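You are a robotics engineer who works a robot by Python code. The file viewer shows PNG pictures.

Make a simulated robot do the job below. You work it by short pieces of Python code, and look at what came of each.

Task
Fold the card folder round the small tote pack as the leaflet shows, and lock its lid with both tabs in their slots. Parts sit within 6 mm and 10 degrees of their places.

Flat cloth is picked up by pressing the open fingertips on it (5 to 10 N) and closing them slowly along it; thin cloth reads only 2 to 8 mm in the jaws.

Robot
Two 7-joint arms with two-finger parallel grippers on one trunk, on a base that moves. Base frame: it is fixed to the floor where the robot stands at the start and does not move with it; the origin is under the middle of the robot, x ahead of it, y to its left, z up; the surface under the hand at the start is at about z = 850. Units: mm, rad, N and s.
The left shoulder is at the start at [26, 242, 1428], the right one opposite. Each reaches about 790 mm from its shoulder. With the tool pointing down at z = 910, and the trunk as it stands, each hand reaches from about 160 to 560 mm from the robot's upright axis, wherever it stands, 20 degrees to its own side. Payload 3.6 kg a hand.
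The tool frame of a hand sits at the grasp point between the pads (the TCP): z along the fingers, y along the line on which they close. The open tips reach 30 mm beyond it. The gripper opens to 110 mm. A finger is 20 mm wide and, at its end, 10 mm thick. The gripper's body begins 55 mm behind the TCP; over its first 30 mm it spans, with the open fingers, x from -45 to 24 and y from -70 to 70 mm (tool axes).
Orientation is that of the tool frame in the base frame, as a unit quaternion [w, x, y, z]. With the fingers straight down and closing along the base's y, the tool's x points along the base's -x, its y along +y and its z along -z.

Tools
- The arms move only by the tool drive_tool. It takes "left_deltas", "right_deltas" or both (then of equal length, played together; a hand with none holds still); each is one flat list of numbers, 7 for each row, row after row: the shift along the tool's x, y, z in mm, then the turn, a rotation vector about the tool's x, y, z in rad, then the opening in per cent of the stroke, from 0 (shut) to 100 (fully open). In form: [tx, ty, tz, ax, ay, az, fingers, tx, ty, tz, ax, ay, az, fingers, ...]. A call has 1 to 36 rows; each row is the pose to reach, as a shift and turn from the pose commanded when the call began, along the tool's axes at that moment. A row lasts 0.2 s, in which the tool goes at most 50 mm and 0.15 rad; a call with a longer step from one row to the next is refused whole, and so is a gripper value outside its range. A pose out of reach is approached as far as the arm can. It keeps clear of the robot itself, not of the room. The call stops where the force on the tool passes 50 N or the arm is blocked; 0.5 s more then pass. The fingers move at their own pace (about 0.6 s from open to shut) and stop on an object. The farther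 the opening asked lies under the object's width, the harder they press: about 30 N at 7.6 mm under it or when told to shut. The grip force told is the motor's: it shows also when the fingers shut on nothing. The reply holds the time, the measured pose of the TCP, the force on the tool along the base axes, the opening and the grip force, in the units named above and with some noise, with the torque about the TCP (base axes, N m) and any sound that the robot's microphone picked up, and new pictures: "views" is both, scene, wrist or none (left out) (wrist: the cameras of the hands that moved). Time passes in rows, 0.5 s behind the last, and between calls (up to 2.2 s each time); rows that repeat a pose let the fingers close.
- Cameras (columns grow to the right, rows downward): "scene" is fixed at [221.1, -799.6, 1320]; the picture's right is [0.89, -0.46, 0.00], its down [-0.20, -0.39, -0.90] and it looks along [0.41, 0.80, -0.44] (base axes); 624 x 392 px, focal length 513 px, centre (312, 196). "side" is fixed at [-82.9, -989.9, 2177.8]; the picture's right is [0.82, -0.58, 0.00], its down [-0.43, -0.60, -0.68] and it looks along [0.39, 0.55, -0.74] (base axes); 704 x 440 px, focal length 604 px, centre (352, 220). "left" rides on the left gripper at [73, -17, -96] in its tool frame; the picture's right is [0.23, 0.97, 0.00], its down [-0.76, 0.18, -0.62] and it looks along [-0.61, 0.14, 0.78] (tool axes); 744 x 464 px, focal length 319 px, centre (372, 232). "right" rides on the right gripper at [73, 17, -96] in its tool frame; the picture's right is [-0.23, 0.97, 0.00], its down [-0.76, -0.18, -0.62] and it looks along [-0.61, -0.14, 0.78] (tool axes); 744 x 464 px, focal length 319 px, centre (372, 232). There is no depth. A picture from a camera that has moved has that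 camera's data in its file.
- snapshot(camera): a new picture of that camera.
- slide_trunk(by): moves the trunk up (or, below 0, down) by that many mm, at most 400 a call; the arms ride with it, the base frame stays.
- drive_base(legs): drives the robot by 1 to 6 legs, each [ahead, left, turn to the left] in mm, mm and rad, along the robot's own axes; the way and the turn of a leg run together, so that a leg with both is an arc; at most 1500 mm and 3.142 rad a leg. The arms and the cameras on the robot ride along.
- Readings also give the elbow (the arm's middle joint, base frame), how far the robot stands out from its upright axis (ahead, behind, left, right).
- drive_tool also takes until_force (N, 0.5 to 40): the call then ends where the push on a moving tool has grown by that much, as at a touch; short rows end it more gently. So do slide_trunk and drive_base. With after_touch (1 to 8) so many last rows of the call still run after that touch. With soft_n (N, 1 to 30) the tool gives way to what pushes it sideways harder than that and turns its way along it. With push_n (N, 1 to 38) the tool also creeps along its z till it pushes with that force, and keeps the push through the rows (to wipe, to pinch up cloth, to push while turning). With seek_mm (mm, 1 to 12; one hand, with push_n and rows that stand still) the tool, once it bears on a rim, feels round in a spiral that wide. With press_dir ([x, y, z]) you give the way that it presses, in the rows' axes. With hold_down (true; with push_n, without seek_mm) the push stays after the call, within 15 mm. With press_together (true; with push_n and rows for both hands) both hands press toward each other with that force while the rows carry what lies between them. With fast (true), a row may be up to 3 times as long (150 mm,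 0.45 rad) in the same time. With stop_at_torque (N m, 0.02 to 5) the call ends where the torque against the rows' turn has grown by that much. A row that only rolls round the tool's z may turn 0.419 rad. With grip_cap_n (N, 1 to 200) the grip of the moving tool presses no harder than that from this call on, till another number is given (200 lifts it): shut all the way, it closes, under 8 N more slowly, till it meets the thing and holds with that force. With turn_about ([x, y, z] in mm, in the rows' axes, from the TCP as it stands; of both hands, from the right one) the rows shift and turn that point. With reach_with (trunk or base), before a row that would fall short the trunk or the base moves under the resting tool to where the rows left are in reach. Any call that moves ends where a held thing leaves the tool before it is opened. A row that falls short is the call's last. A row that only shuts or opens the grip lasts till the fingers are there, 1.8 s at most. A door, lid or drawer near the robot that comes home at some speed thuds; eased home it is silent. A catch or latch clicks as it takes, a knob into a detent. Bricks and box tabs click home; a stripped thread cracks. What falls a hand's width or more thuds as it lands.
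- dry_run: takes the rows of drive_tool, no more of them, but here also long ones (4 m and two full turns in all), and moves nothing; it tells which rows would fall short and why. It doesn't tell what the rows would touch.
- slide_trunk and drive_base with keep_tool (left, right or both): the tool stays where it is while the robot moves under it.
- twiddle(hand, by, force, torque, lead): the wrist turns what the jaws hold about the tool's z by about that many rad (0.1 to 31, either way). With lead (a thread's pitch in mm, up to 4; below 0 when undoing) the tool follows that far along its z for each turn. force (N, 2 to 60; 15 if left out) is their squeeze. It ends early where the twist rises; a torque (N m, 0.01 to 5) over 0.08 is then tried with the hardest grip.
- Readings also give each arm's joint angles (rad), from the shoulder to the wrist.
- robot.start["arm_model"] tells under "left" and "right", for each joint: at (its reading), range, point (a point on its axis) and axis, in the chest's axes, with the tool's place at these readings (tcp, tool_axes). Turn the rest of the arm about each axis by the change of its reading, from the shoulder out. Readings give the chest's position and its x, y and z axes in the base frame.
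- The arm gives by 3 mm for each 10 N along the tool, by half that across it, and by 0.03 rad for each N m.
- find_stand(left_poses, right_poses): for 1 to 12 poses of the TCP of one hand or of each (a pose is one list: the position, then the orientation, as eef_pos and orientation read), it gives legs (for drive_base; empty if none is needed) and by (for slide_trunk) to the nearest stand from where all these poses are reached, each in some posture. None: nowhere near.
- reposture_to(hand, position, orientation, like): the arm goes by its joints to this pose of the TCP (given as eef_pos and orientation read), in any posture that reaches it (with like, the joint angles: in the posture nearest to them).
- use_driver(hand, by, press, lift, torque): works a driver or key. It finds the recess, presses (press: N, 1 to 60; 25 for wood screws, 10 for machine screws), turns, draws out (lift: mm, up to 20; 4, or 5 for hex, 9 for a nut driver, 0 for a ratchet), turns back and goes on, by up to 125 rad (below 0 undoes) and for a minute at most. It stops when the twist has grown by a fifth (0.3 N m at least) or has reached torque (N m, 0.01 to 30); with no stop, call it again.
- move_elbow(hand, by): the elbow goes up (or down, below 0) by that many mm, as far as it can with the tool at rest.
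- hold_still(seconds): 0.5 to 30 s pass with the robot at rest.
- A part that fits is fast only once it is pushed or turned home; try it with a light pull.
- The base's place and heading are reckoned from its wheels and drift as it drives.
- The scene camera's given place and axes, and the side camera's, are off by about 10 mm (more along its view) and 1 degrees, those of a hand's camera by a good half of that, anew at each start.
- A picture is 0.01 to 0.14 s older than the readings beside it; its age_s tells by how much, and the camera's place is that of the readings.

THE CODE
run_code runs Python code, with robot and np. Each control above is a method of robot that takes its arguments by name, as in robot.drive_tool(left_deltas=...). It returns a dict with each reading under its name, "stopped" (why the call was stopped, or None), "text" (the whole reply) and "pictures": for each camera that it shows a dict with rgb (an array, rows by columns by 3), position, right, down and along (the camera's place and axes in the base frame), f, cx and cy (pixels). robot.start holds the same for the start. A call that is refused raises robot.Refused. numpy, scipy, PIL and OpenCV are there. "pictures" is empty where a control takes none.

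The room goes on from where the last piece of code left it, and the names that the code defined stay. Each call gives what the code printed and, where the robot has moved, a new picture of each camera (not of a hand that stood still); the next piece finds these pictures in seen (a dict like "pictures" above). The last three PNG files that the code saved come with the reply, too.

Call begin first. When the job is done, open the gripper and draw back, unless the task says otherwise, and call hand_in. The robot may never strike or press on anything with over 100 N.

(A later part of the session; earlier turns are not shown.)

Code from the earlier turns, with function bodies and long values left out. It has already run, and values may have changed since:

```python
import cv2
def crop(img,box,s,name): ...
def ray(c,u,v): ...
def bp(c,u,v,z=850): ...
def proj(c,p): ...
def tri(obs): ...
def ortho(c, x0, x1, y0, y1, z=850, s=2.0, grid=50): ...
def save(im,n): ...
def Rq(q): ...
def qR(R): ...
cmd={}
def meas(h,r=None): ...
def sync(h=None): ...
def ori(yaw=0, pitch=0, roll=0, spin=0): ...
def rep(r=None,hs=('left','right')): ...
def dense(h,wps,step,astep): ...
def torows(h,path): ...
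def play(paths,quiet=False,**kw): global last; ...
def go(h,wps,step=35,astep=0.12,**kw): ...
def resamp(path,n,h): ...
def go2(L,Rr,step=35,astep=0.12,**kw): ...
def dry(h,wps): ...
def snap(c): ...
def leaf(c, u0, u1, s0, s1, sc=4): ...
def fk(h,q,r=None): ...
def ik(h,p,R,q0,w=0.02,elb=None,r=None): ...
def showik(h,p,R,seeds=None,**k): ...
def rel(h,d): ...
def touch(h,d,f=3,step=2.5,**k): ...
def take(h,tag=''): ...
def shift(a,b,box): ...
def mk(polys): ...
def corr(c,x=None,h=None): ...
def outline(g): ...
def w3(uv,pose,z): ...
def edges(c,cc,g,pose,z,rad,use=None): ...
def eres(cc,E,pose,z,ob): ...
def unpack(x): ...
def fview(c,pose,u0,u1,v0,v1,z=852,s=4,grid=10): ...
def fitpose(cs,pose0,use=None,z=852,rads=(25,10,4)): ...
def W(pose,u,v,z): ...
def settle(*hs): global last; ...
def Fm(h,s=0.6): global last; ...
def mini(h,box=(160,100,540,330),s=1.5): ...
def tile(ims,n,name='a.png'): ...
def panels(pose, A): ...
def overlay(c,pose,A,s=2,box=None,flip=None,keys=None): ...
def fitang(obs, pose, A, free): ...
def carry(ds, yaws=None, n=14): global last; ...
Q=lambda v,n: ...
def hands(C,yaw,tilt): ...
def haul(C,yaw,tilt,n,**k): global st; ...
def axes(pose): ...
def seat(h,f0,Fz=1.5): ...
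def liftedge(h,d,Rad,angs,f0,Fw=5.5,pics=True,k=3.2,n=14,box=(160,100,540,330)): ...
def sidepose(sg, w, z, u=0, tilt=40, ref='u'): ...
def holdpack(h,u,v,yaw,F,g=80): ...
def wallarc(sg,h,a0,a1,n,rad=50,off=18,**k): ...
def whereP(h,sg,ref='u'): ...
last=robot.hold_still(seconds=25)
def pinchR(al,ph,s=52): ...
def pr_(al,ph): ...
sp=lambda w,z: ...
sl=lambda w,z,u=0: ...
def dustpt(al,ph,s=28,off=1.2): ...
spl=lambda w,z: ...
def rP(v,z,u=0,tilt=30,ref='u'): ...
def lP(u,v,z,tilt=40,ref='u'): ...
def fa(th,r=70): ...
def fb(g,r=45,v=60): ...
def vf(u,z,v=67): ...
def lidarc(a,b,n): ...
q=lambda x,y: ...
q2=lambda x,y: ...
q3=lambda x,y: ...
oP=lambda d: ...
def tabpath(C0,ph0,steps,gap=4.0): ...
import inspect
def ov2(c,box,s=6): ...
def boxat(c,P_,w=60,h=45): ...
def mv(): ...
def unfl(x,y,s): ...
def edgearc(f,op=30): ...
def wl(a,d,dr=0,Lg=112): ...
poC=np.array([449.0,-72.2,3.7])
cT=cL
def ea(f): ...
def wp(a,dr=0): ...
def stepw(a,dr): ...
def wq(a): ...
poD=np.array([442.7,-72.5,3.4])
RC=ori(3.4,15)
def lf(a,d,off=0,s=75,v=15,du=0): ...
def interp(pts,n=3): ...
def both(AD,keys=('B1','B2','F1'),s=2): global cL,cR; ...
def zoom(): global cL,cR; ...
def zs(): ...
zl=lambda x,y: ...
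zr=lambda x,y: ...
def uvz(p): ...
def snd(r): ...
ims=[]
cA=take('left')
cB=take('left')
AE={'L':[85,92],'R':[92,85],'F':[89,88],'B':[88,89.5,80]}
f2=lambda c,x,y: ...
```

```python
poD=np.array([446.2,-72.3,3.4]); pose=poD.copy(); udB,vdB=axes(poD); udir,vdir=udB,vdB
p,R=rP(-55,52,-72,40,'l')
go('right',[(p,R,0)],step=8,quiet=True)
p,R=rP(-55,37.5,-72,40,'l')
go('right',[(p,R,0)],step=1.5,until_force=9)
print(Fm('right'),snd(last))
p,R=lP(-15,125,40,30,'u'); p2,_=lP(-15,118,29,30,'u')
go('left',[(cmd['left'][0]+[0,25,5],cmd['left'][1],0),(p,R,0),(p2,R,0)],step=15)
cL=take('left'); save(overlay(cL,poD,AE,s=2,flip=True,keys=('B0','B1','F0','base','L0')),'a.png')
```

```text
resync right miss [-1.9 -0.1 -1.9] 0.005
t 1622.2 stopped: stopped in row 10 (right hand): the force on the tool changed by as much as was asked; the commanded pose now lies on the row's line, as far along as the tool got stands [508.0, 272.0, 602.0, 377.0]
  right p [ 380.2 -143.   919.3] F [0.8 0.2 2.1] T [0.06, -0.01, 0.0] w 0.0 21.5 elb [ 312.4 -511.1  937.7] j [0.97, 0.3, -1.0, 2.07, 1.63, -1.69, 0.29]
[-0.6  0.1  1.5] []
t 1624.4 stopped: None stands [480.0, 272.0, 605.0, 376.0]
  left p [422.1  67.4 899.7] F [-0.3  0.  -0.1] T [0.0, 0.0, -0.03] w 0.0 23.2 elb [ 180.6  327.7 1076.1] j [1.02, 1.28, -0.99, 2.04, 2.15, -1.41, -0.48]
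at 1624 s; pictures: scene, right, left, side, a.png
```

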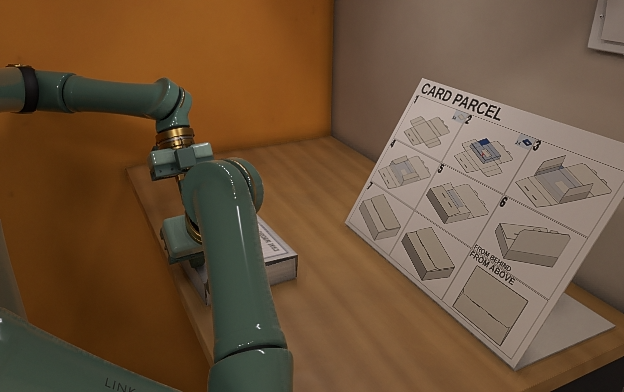

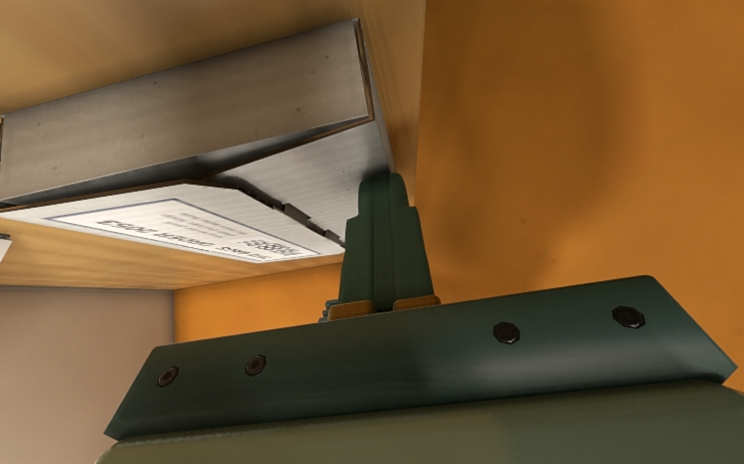

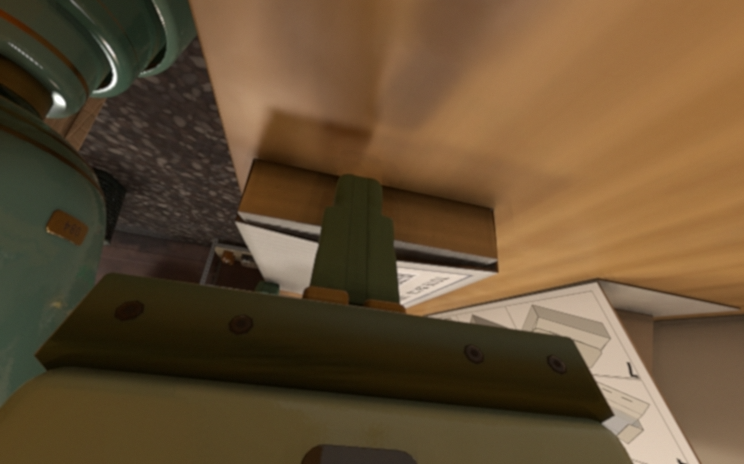

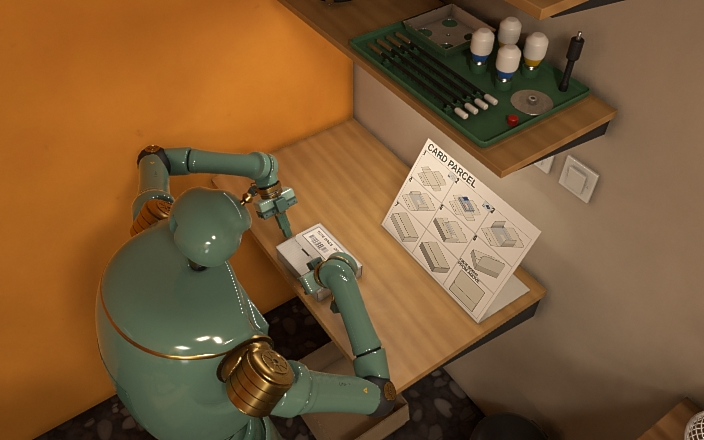

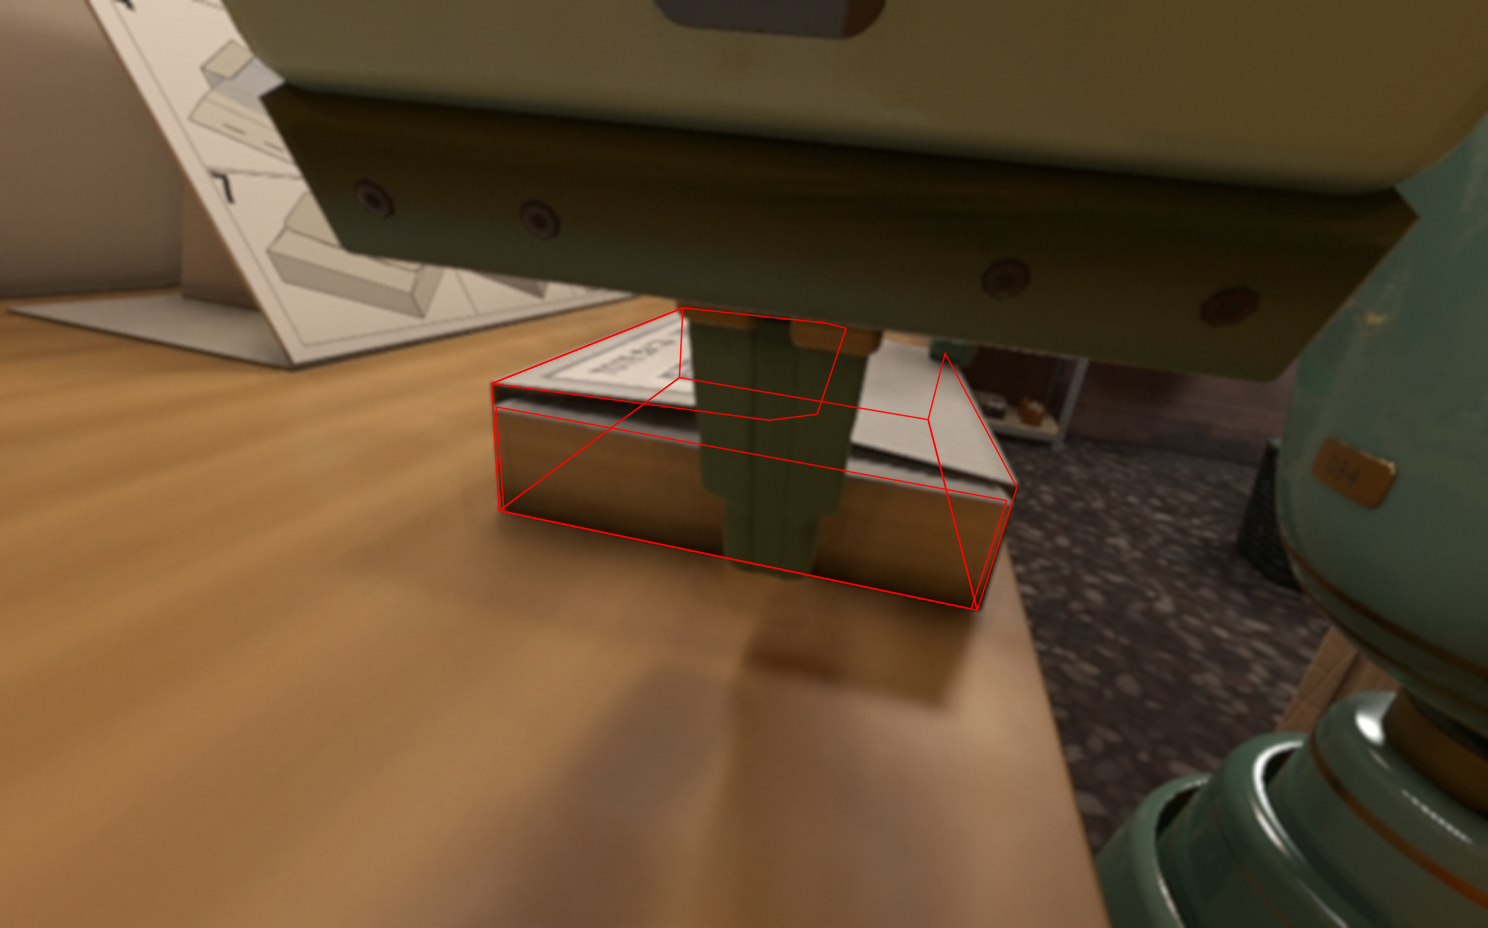

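```python
go('right',[(rel('right',[0,0,-2.5]),)],step=1,quiet=True); print('R',Fm('right'),snd(last))
go('left',[(*lP(-45,112,29,30,'u'),0)],step=8,quiet=True)
ims=[]
for v in (106,104,102,100.5,99,97.5,96,94.5):
    go('left',[(*lP(-45,v,29,30,'u'),0)],step=1.5,quiet=True); s1=snd(last)
    F=Fm('left',0.8); p,R=meas('left'); print(v,uvz(p+R.apply([-10,0,30])),F,'R',last['right_wrist_force'],s1,snd(last))
    cL=take('left'); im=overlay(cL,poD,None,s=1.6,box=(270,120,600,300),flip=True); cv2.putText(im,str(v),(5,280),0,0.6,(255,255,0),1); ims.append(im)
    if F@vdB>4.5: break
tile(ims,2)
```

```text
R [2.  1.  5.8] []
106 [-45.3 107.1  27.3] [-0.3 -0.7  0.3] R [-0.2, -0.1, 6.6] [] []
104 [-44.9 104.1  28.5] [-0.8  0.1 -0.2] R [-0.4, -0.8, 6.4] [] []
102 [-45.6 102.4  28.9] [-0.6  0.9 -0.1] R [-0.4, -0.7, 5.9] [] []
100.5 [-46.  100.6  29.4] [-0.9  0.9  0. ] R [-1.0, -0.6, 6.5] [] []
99 [-45.5  99.8  28.8] [-1.1  0.8  0.1] R [-0.6, -1.4, 6.8] [] []
97.5 [-44.7  99.3  27.3] [-0.5  0.8 -0.2] R [0.0, -0.1, 6.6] [] []
96 [-43.8  96.2  27.5] [-0.4  1.5  0.2] R [-0.7, -0.5, 5.6] [] []
94.5 [-44.3  94.5  29.1] [-0.3  1.2  0.4] R [-0.2, -1.1, 5.7] [] []
at 1639 s; pictures: scene, left, side, a.png
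```

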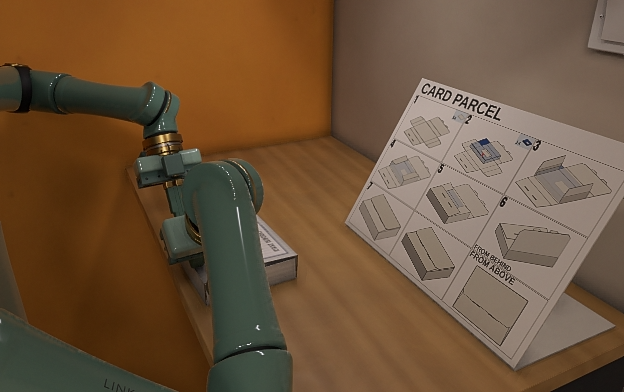

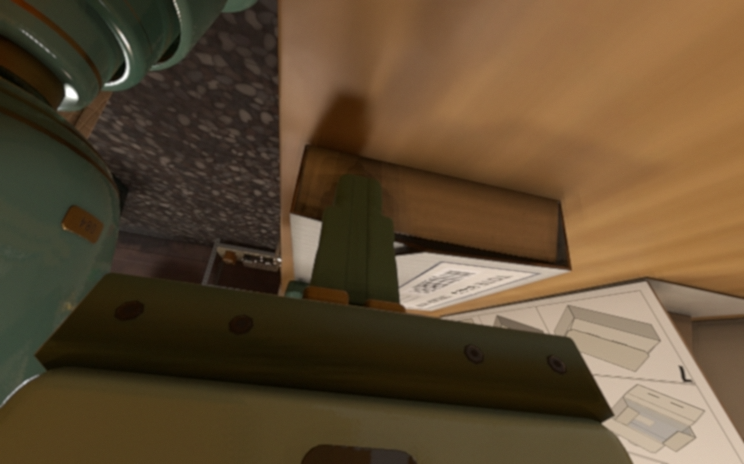

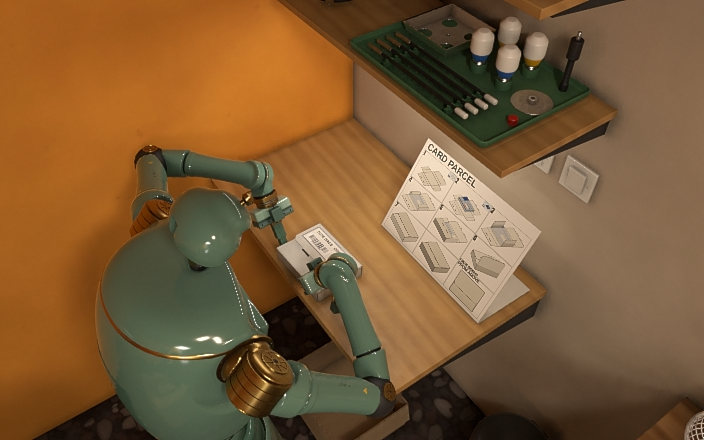

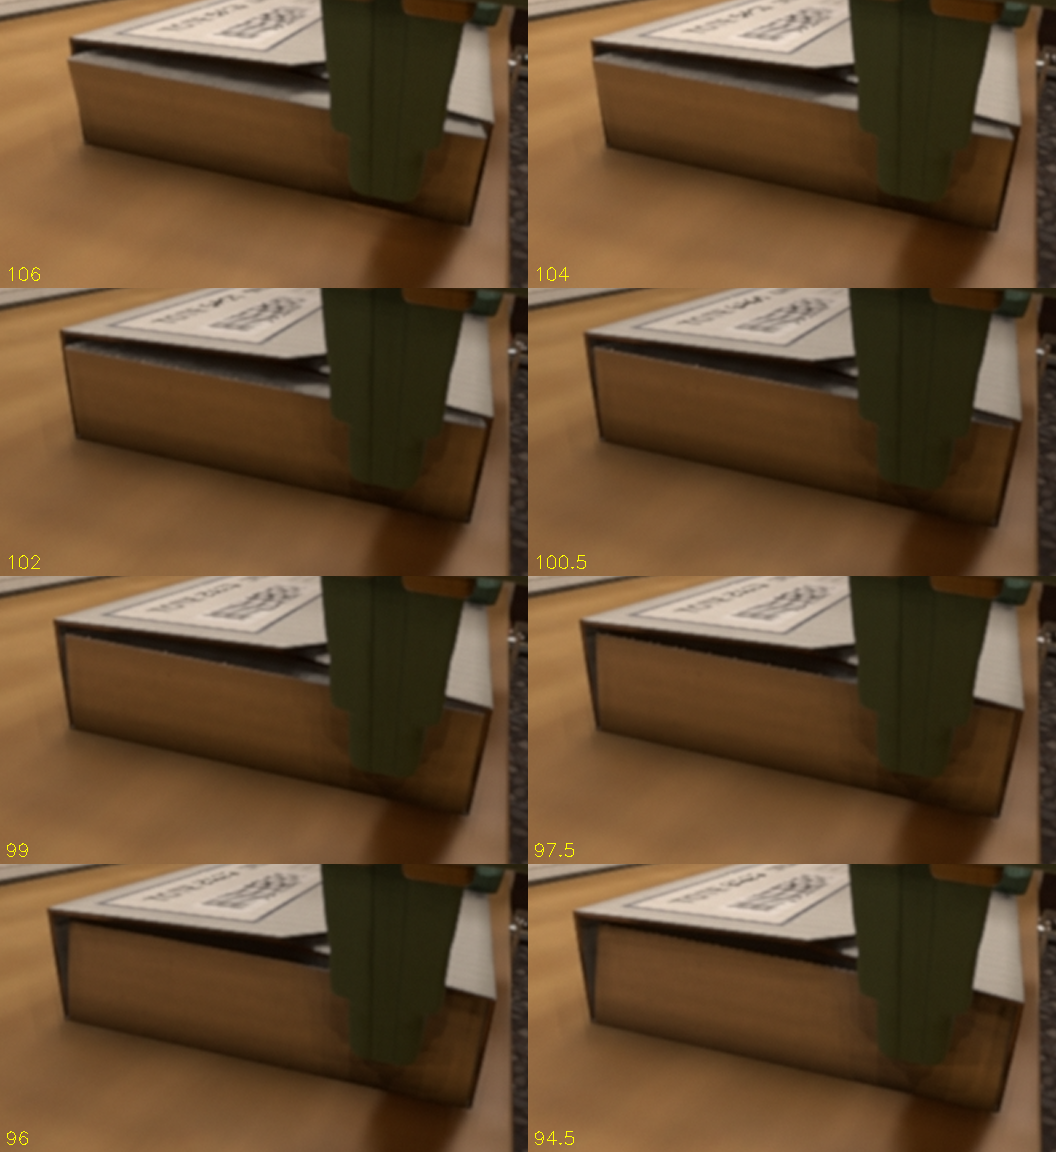

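```python
for k in range(3): print(Fm('left',20),snd(last))
go('left',[(*lP(-45,112,29,30,'u'),0)],step=2,quiet=True); print(snd(last))
go('right',[(rel('right',[0,0,5]),)],step=1.5,quiet=True); print(snd(last))
go('right',[(rel('right',[0,-10,25]),)],step=8,quiet=True); print(snd(last))
def lookL():
    global cA,cB
    go('left',[(*lP(-20,130,60,33,'u'),0),(W(poD,0,120,935),ori(3.4-90,35),100)],quiet=True)
    robot.hold_still(seconds=1); cB=take('left')
    go('left',[(W(poD,-10,110,965),ori(3.4-45,20),100),(W(poD,-20,82,945),ori(3.4,15),100)],quiet=True)
    robot.hold_still(seconds=1); cA=take('left')
lookL()
AE={'L':[90,87],'R':[92,85],'F':[89,88],'B':[88,89.5,80]}
save(overlay(cA,poD,None,s=2,flip=True),'a.png'); save(overlay(cB,poD,None,s=2,flip=True),'b.png')
```

```text
[-0.1  0.8 -0.6] []
[0.1 0.9 0.1] []
[-0.1  0.4 -0.8] []
[]
[]
[]
at 1709 s; pictures: scene, right, left, side, a.png, b.png
```

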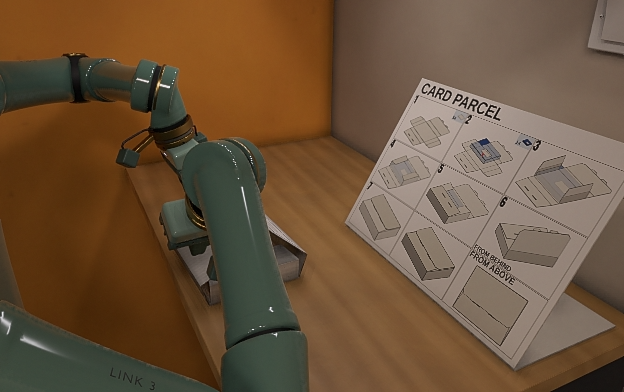

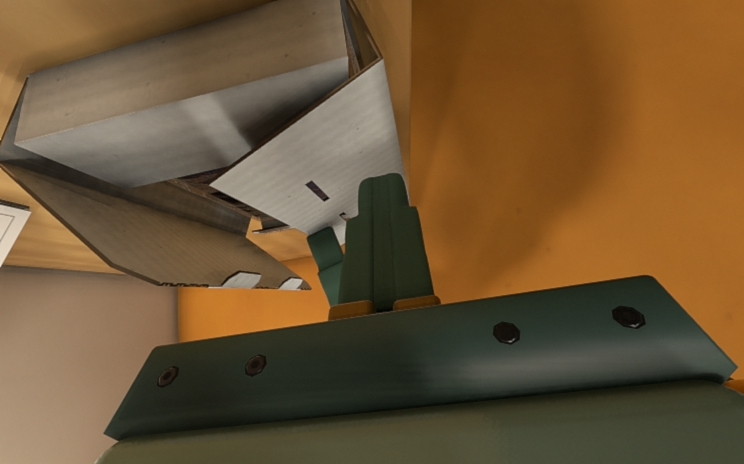

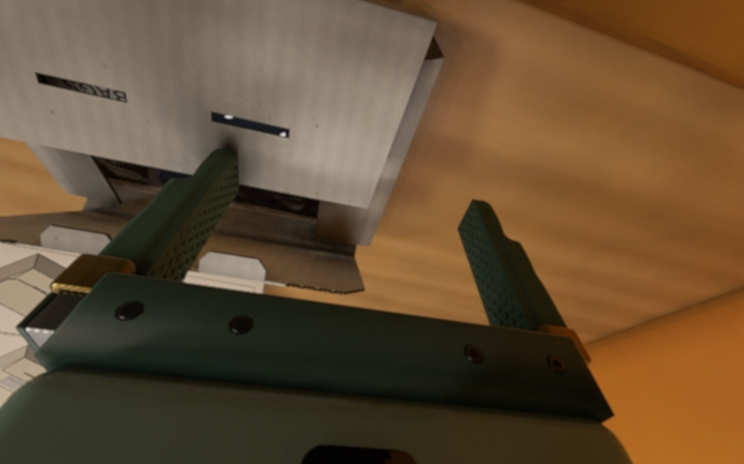

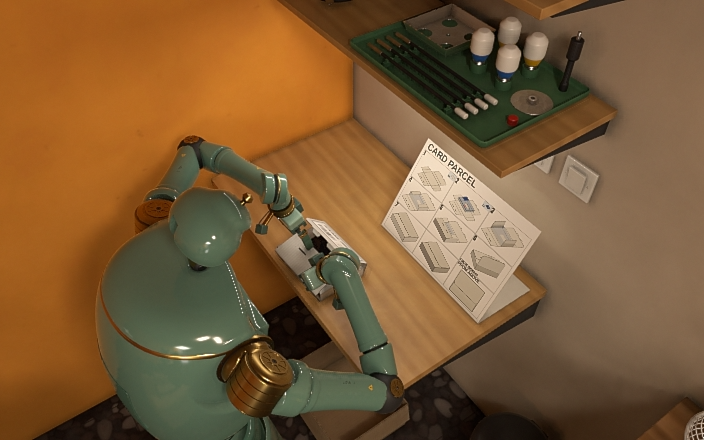

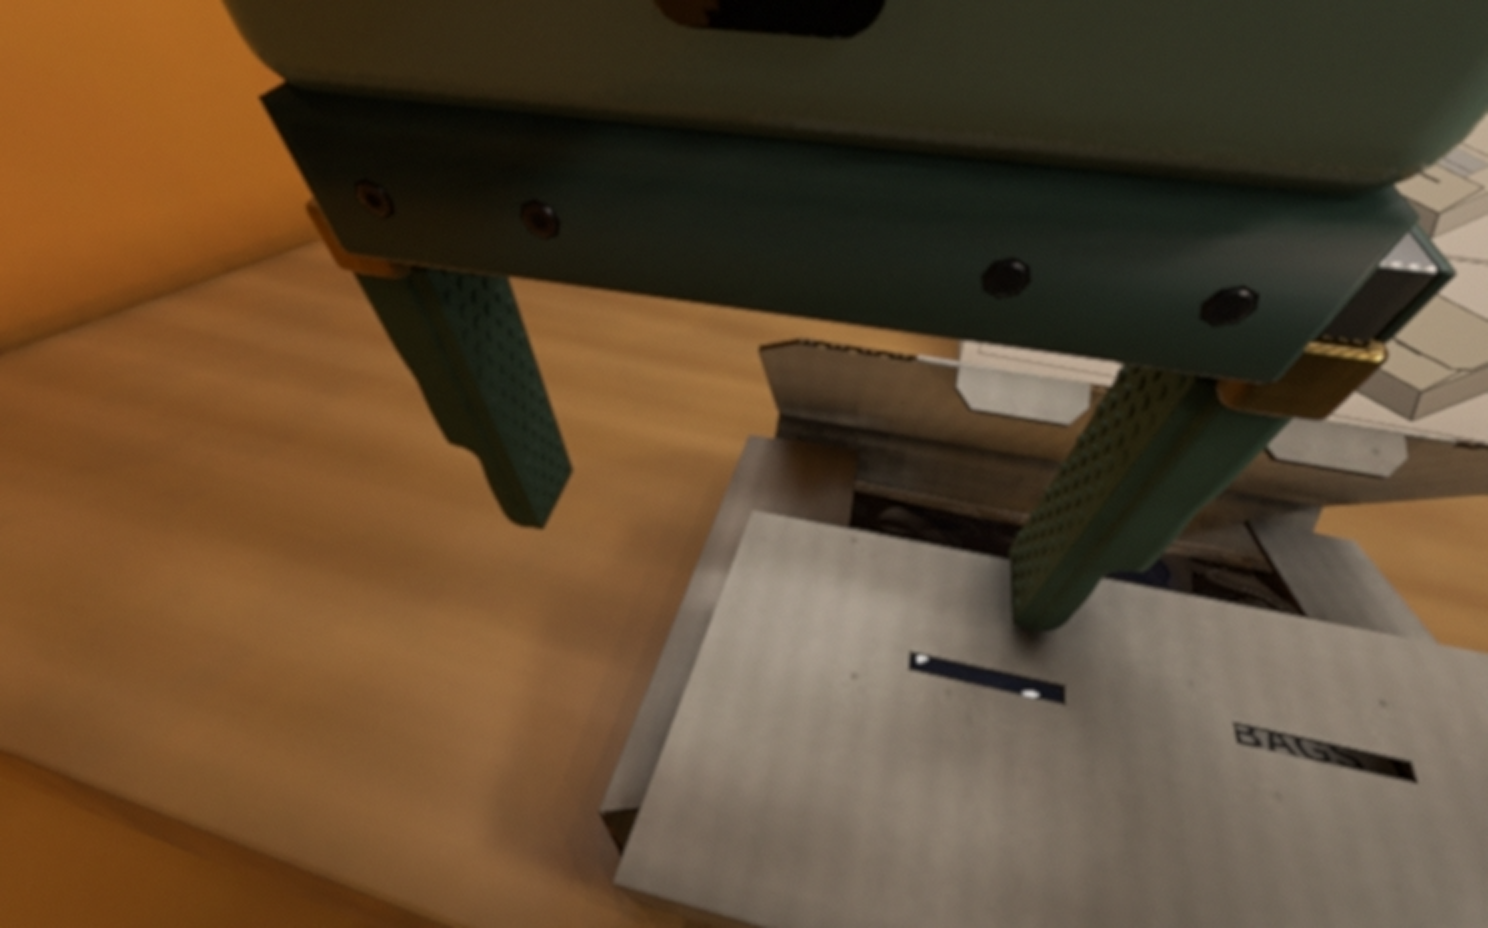

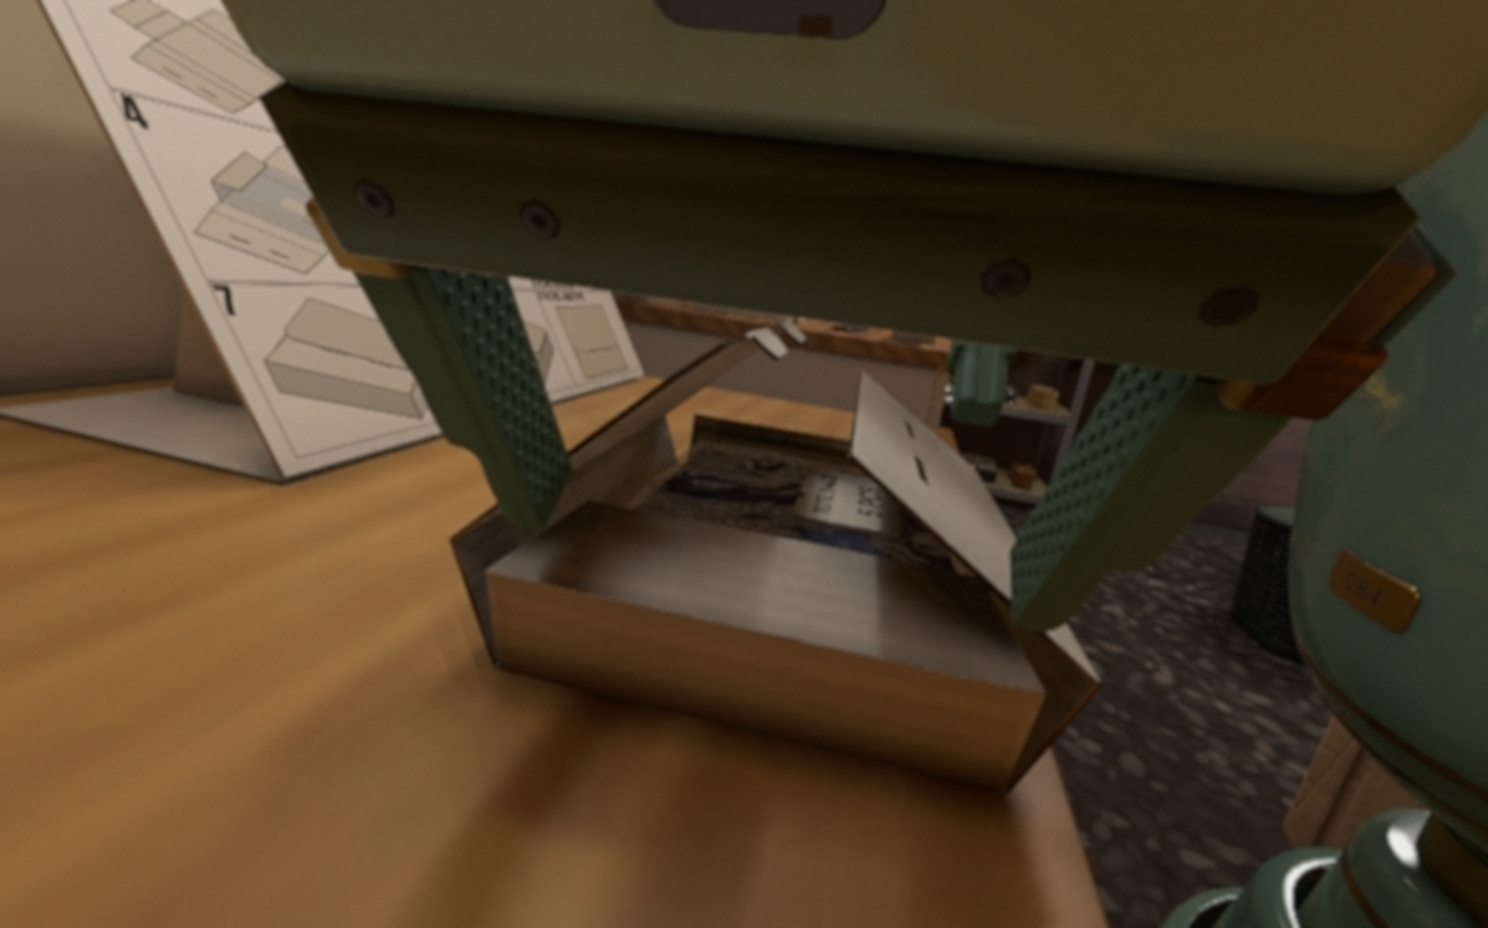

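```python
go('left',[(rel('left',[-8,0,25]),)],step=8,quiet=True)
go('left',[(W(poD,-25,115,985),ori(3.4-30,20),100),(W(poD,0,125,975),ori(3.4-90,35),100),(W(poD,15,100,960),ori(3.4-90,45),100)])
robot.hold_still(seconds=1); cB2=take('left'); cR=take('right')
AO={'L':[80,81],'R':[71,71],'F':[72,70],'B':[73,72,77]}
save(overlay(cB2,poD,AO,s=2,flip=True,keys=('B','F','base')),'a.png'); save(overlay(cR,poD,AO,s=2,flip=True,keys=('B','F','base')),'b.png')
```

```text
t 1714.2 stopped: None stands [527.0, 272.0, 596.0, 387.0]
  left p [456.1  28.4 958.8] F [ 0.7 -0.3 -0.4] T [-0.01, 0.03, 0.03] w 109.9 0.0 elb [ 207.   316.9 1067.4] j [1.07, 1.18, -0.9, 1.94, 2.37, -1.39, -0.54]
at 1715 s; pictures: scene, left, side, a.png, b.png
```

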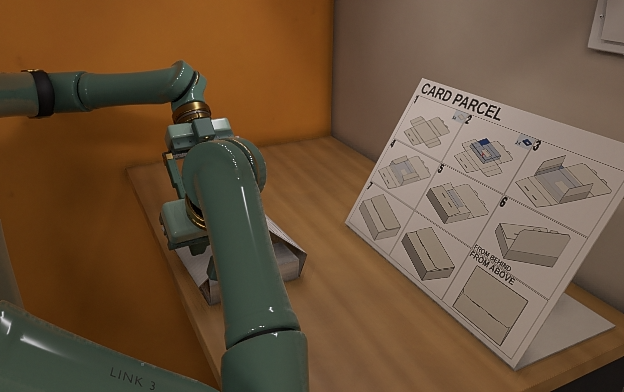

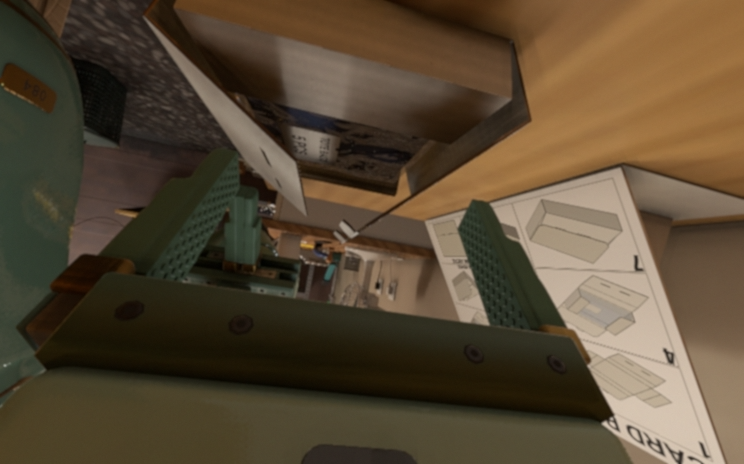

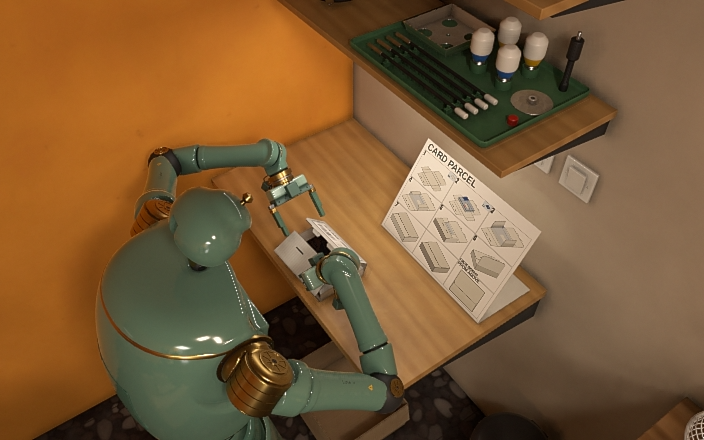

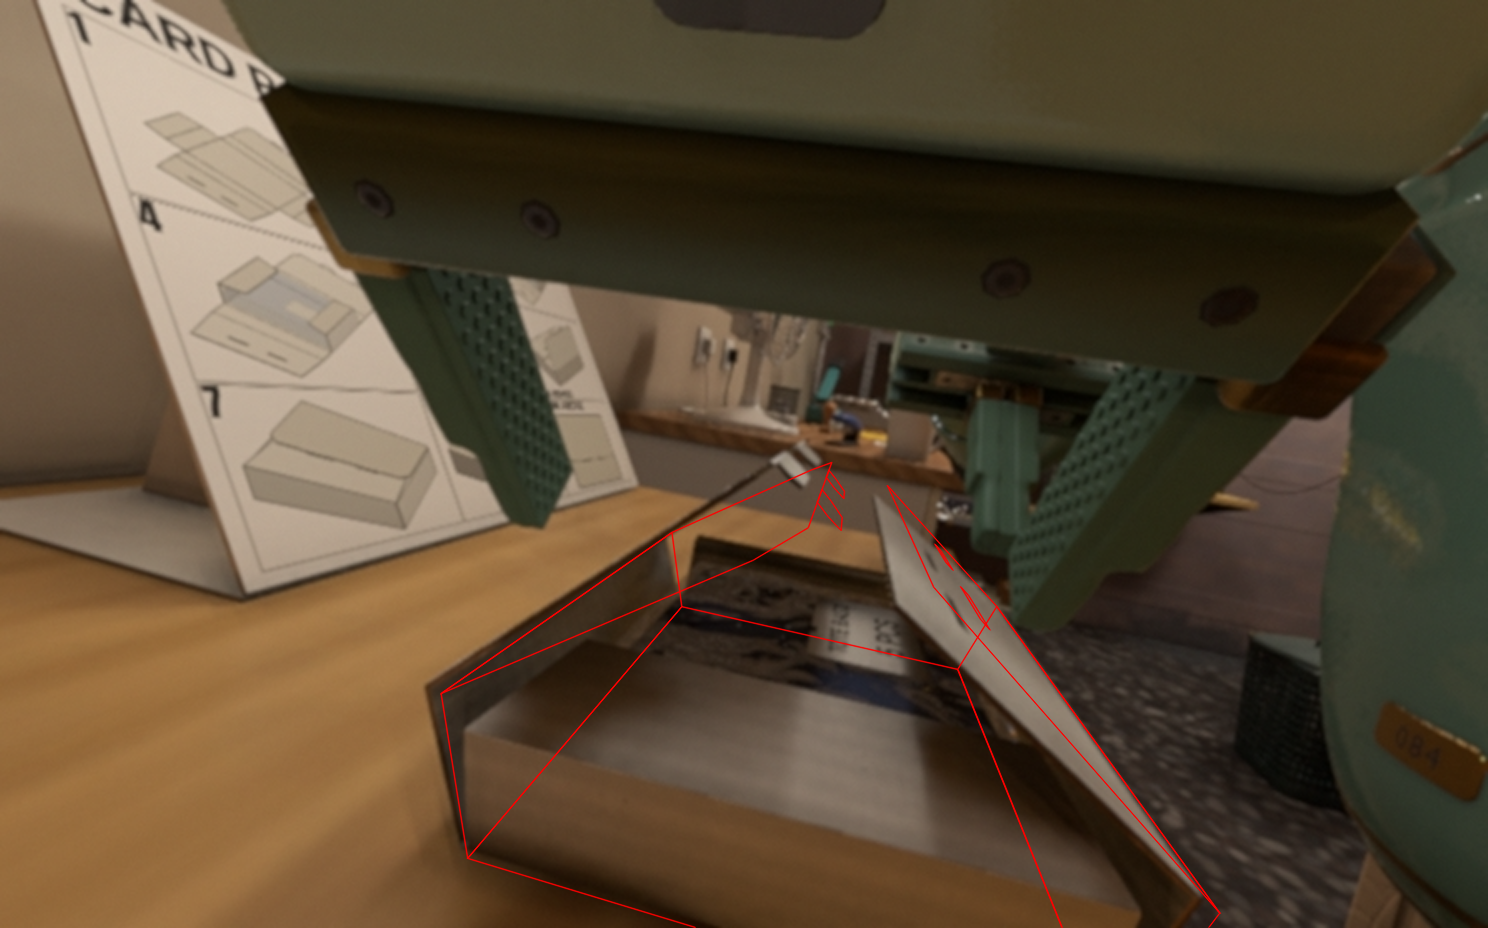

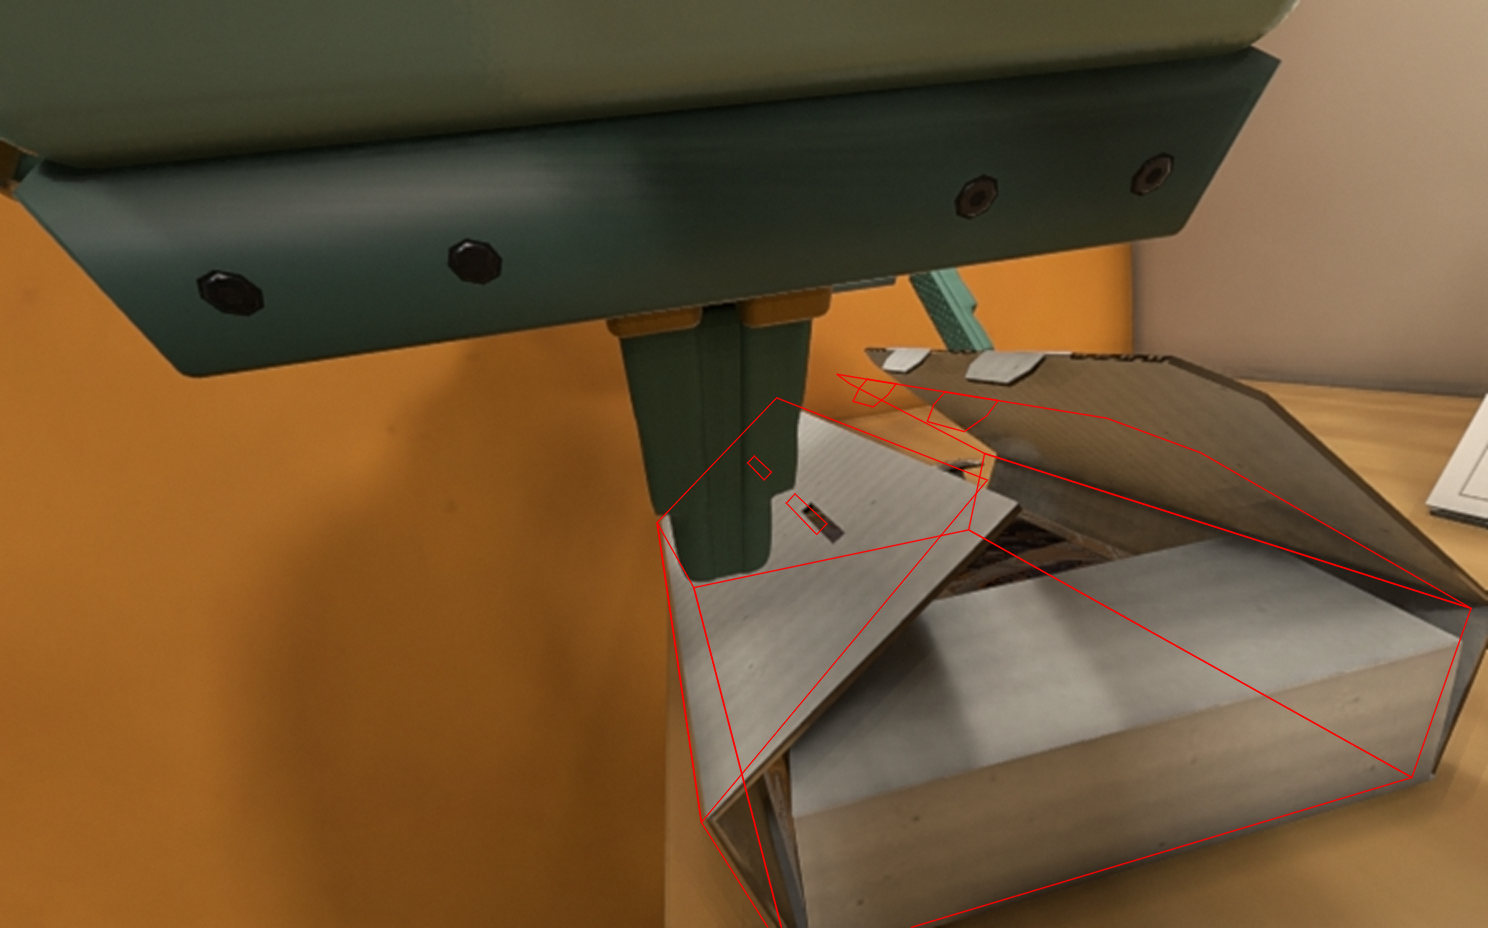

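```python
u2=lambda x,y:unfl(x,y,2)
obs=[(cB2,'B0',2,*u2(428,687)),(cB2,'B0',3,*u2(463,848)),(cB2,'F0',2,*u2(1203,898)),(cB2,'F1',1,*u2(875,494)),(cB2,'F1',2,*u2(895,605)),
     (cR,'B0',0,*u2(1431,777)),(cR,'B1',1,*u2(1270,400)),(cR,'B1',2,*u2(1171,359)),(cR,'F0',1,*u2(708,820)),(cR,'F1',1,*u2(1017,507))]
poE,AO=fitang(obs,poD,AO,[('p',0),('p',1),('p',2),('B',0),('B',1),('F',0),('F',1)])
def tabzoom(cams,po,AA,w=22,h=18,s=12):
    out=[]
    for c in cams:
        for k in ('B2','B2_1'):
            P_=panels(po,AA)[k].mean(0); out.append(overlay(c,po,AA,s=s,box=boxat(c,P_,w,h),flip=True,keys=['B1','B2']))
    return out
tile(tabzoom([cB2,cR],poE,AO),2)
```

```text
fit {('p', 0): 448.3, ('p', 1): -74.0, ('p', 2): 3.0, ('B', 0): 68.6, ('B', 1): 67.9, ('F', 0): 72.0, ('F', 1): 74.9} res [ 1.1 -0.2 -0.1 -0.3  0.8 -3.3  0.5 -0.2 -0.4  0.7  1.1 -3.   1.3  0.7 -0.6 -0.1 -0.5 -2.6 -1.7  0.6]
at 1715 s; pictures: a.png
```

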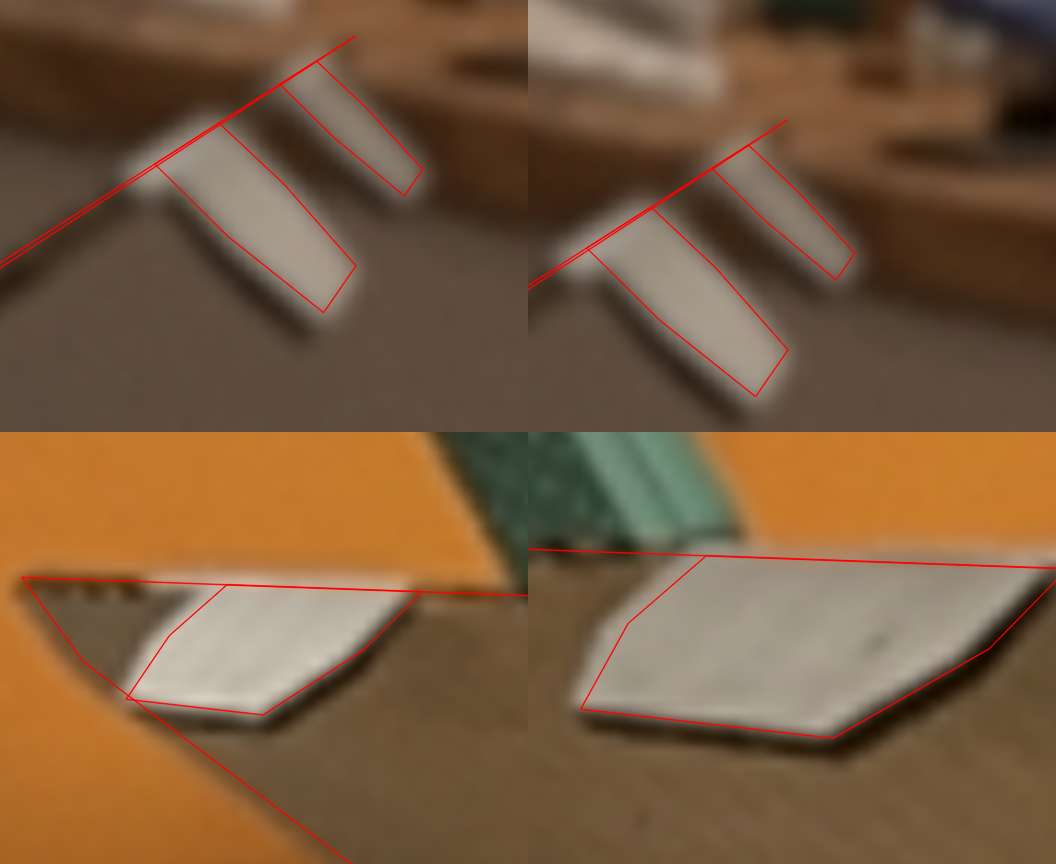

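```python
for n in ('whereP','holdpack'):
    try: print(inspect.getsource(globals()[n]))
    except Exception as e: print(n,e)
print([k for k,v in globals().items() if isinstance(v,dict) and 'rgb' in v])
pose=poE.copy(); udB,vdB=axes(poE); udir,vdir=udB,vdB
go('right',[(rel('right',[0,-35,20]),)],quiet=True)
go('left',[(W(poE,15,90,1010),ori(3-90,25),100),(W(poE,5,20,1010),ori(3-90,-5),100)])
robot.hold_still(seconds=1); cT1=take('left')
save(overlay(cT1,poE,AO,s=2,flip=True,keys=('L','R','base')),'a.png')
save(np.hstack([fview(cT1,poE,-40,90,-110,110,z=880,s=3),fview(cT,poC,-40,90,-110,110,z=880,s=3)]),'b.png')
```

```text
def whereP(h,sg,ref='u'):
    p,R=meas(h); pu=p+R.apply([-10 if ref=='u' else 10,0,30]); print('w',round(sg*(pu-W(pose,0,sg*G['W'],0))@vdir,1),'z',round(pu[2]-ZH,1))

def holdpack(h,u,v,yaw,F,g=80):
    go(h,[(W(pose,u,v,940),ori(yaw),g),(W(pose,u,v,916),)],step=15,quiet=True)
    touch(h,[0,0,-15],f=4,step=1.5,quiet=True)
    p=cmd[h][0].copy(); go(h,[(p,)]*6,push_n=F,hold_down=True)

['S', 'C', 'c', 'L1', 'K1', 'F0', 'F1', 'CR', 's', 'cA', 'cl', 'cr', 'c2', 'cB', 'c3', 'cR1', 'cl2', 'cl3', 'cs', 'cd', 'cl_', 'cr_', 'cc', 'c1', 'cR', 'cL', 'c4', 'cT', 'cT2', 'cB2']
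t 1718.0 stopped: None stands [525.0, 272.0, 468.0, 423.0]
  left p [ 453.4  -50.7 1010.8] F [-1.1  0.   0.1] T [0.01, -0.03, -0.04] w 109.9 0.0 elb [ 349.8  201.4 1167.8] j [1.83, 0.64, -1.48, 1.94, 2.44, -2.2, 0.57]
at 1719 s; pictures: scene, right, left, side, a.png, b.png
```

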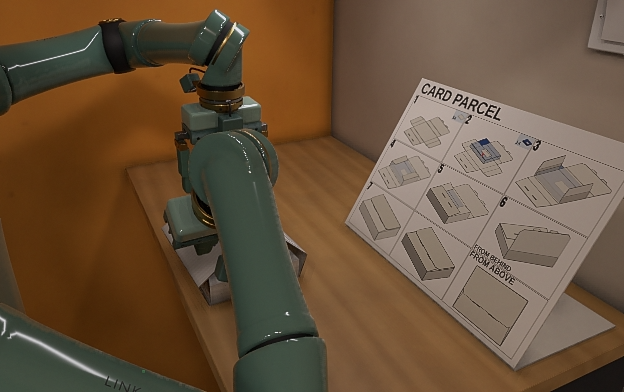

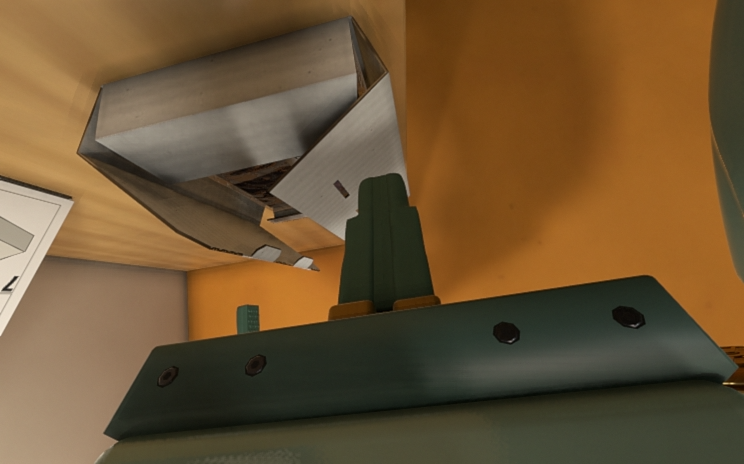

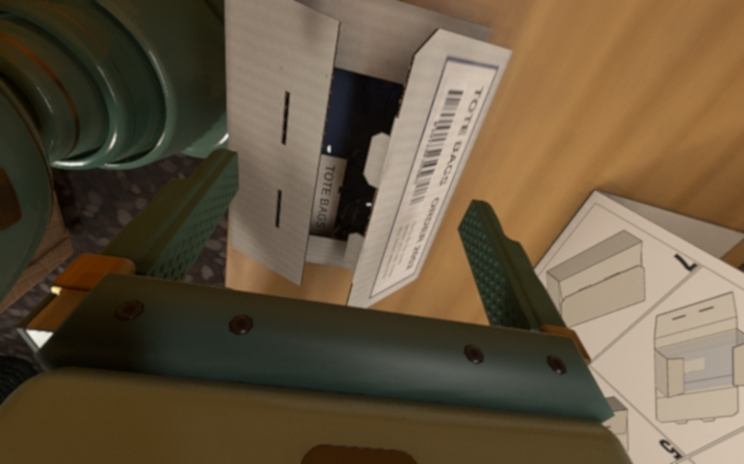

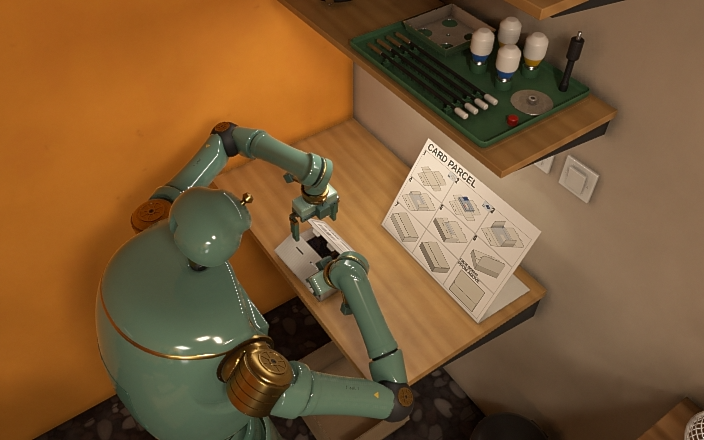

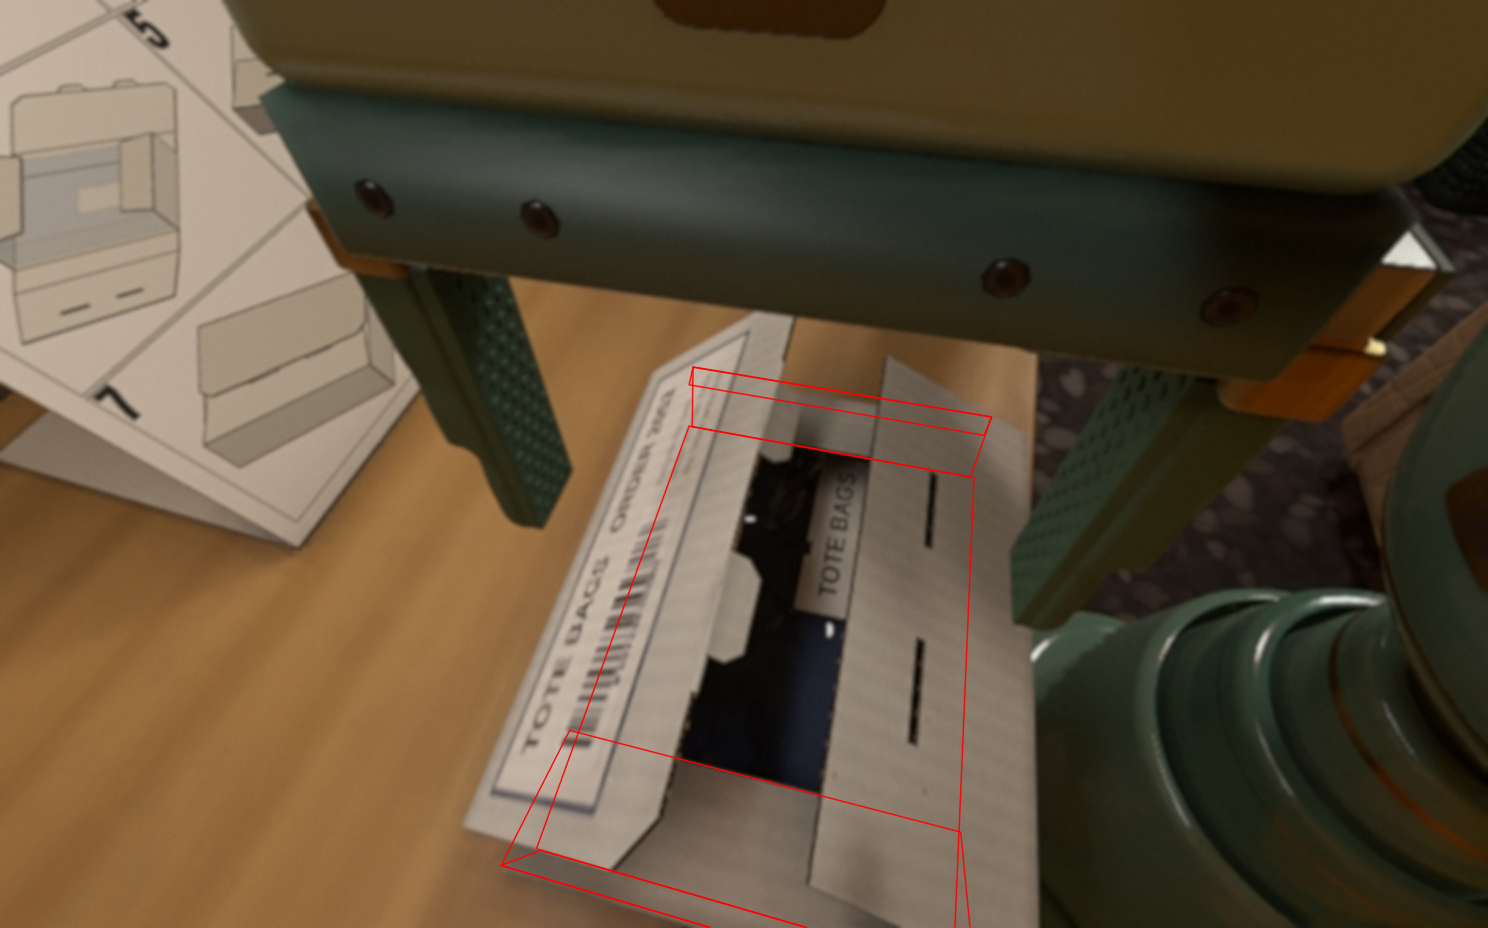

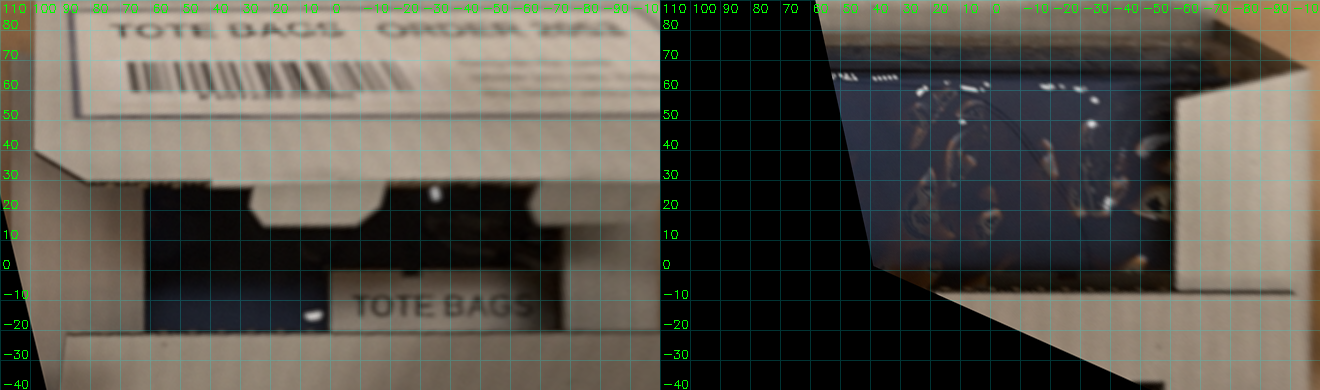

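```python
names=['C','c','L1','K1','F0','F1','CR','s','cr','cR1','cl3','S']
ims=[]
for n in names:
    im=cv2.resize(globals()[n]['rgb'],(496,309)); im=np.ascontiguousarray(im); cv2.putText(im,n,(5,25),0,0.9,(0,255,0),2); ims.append(im)
tile(ims,3)
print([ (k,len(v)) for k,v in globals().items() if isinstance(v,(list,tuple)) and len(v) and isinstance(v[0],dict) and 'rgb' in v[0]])
```

```text
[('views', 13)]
at 1719 s; pictures: a.png
```

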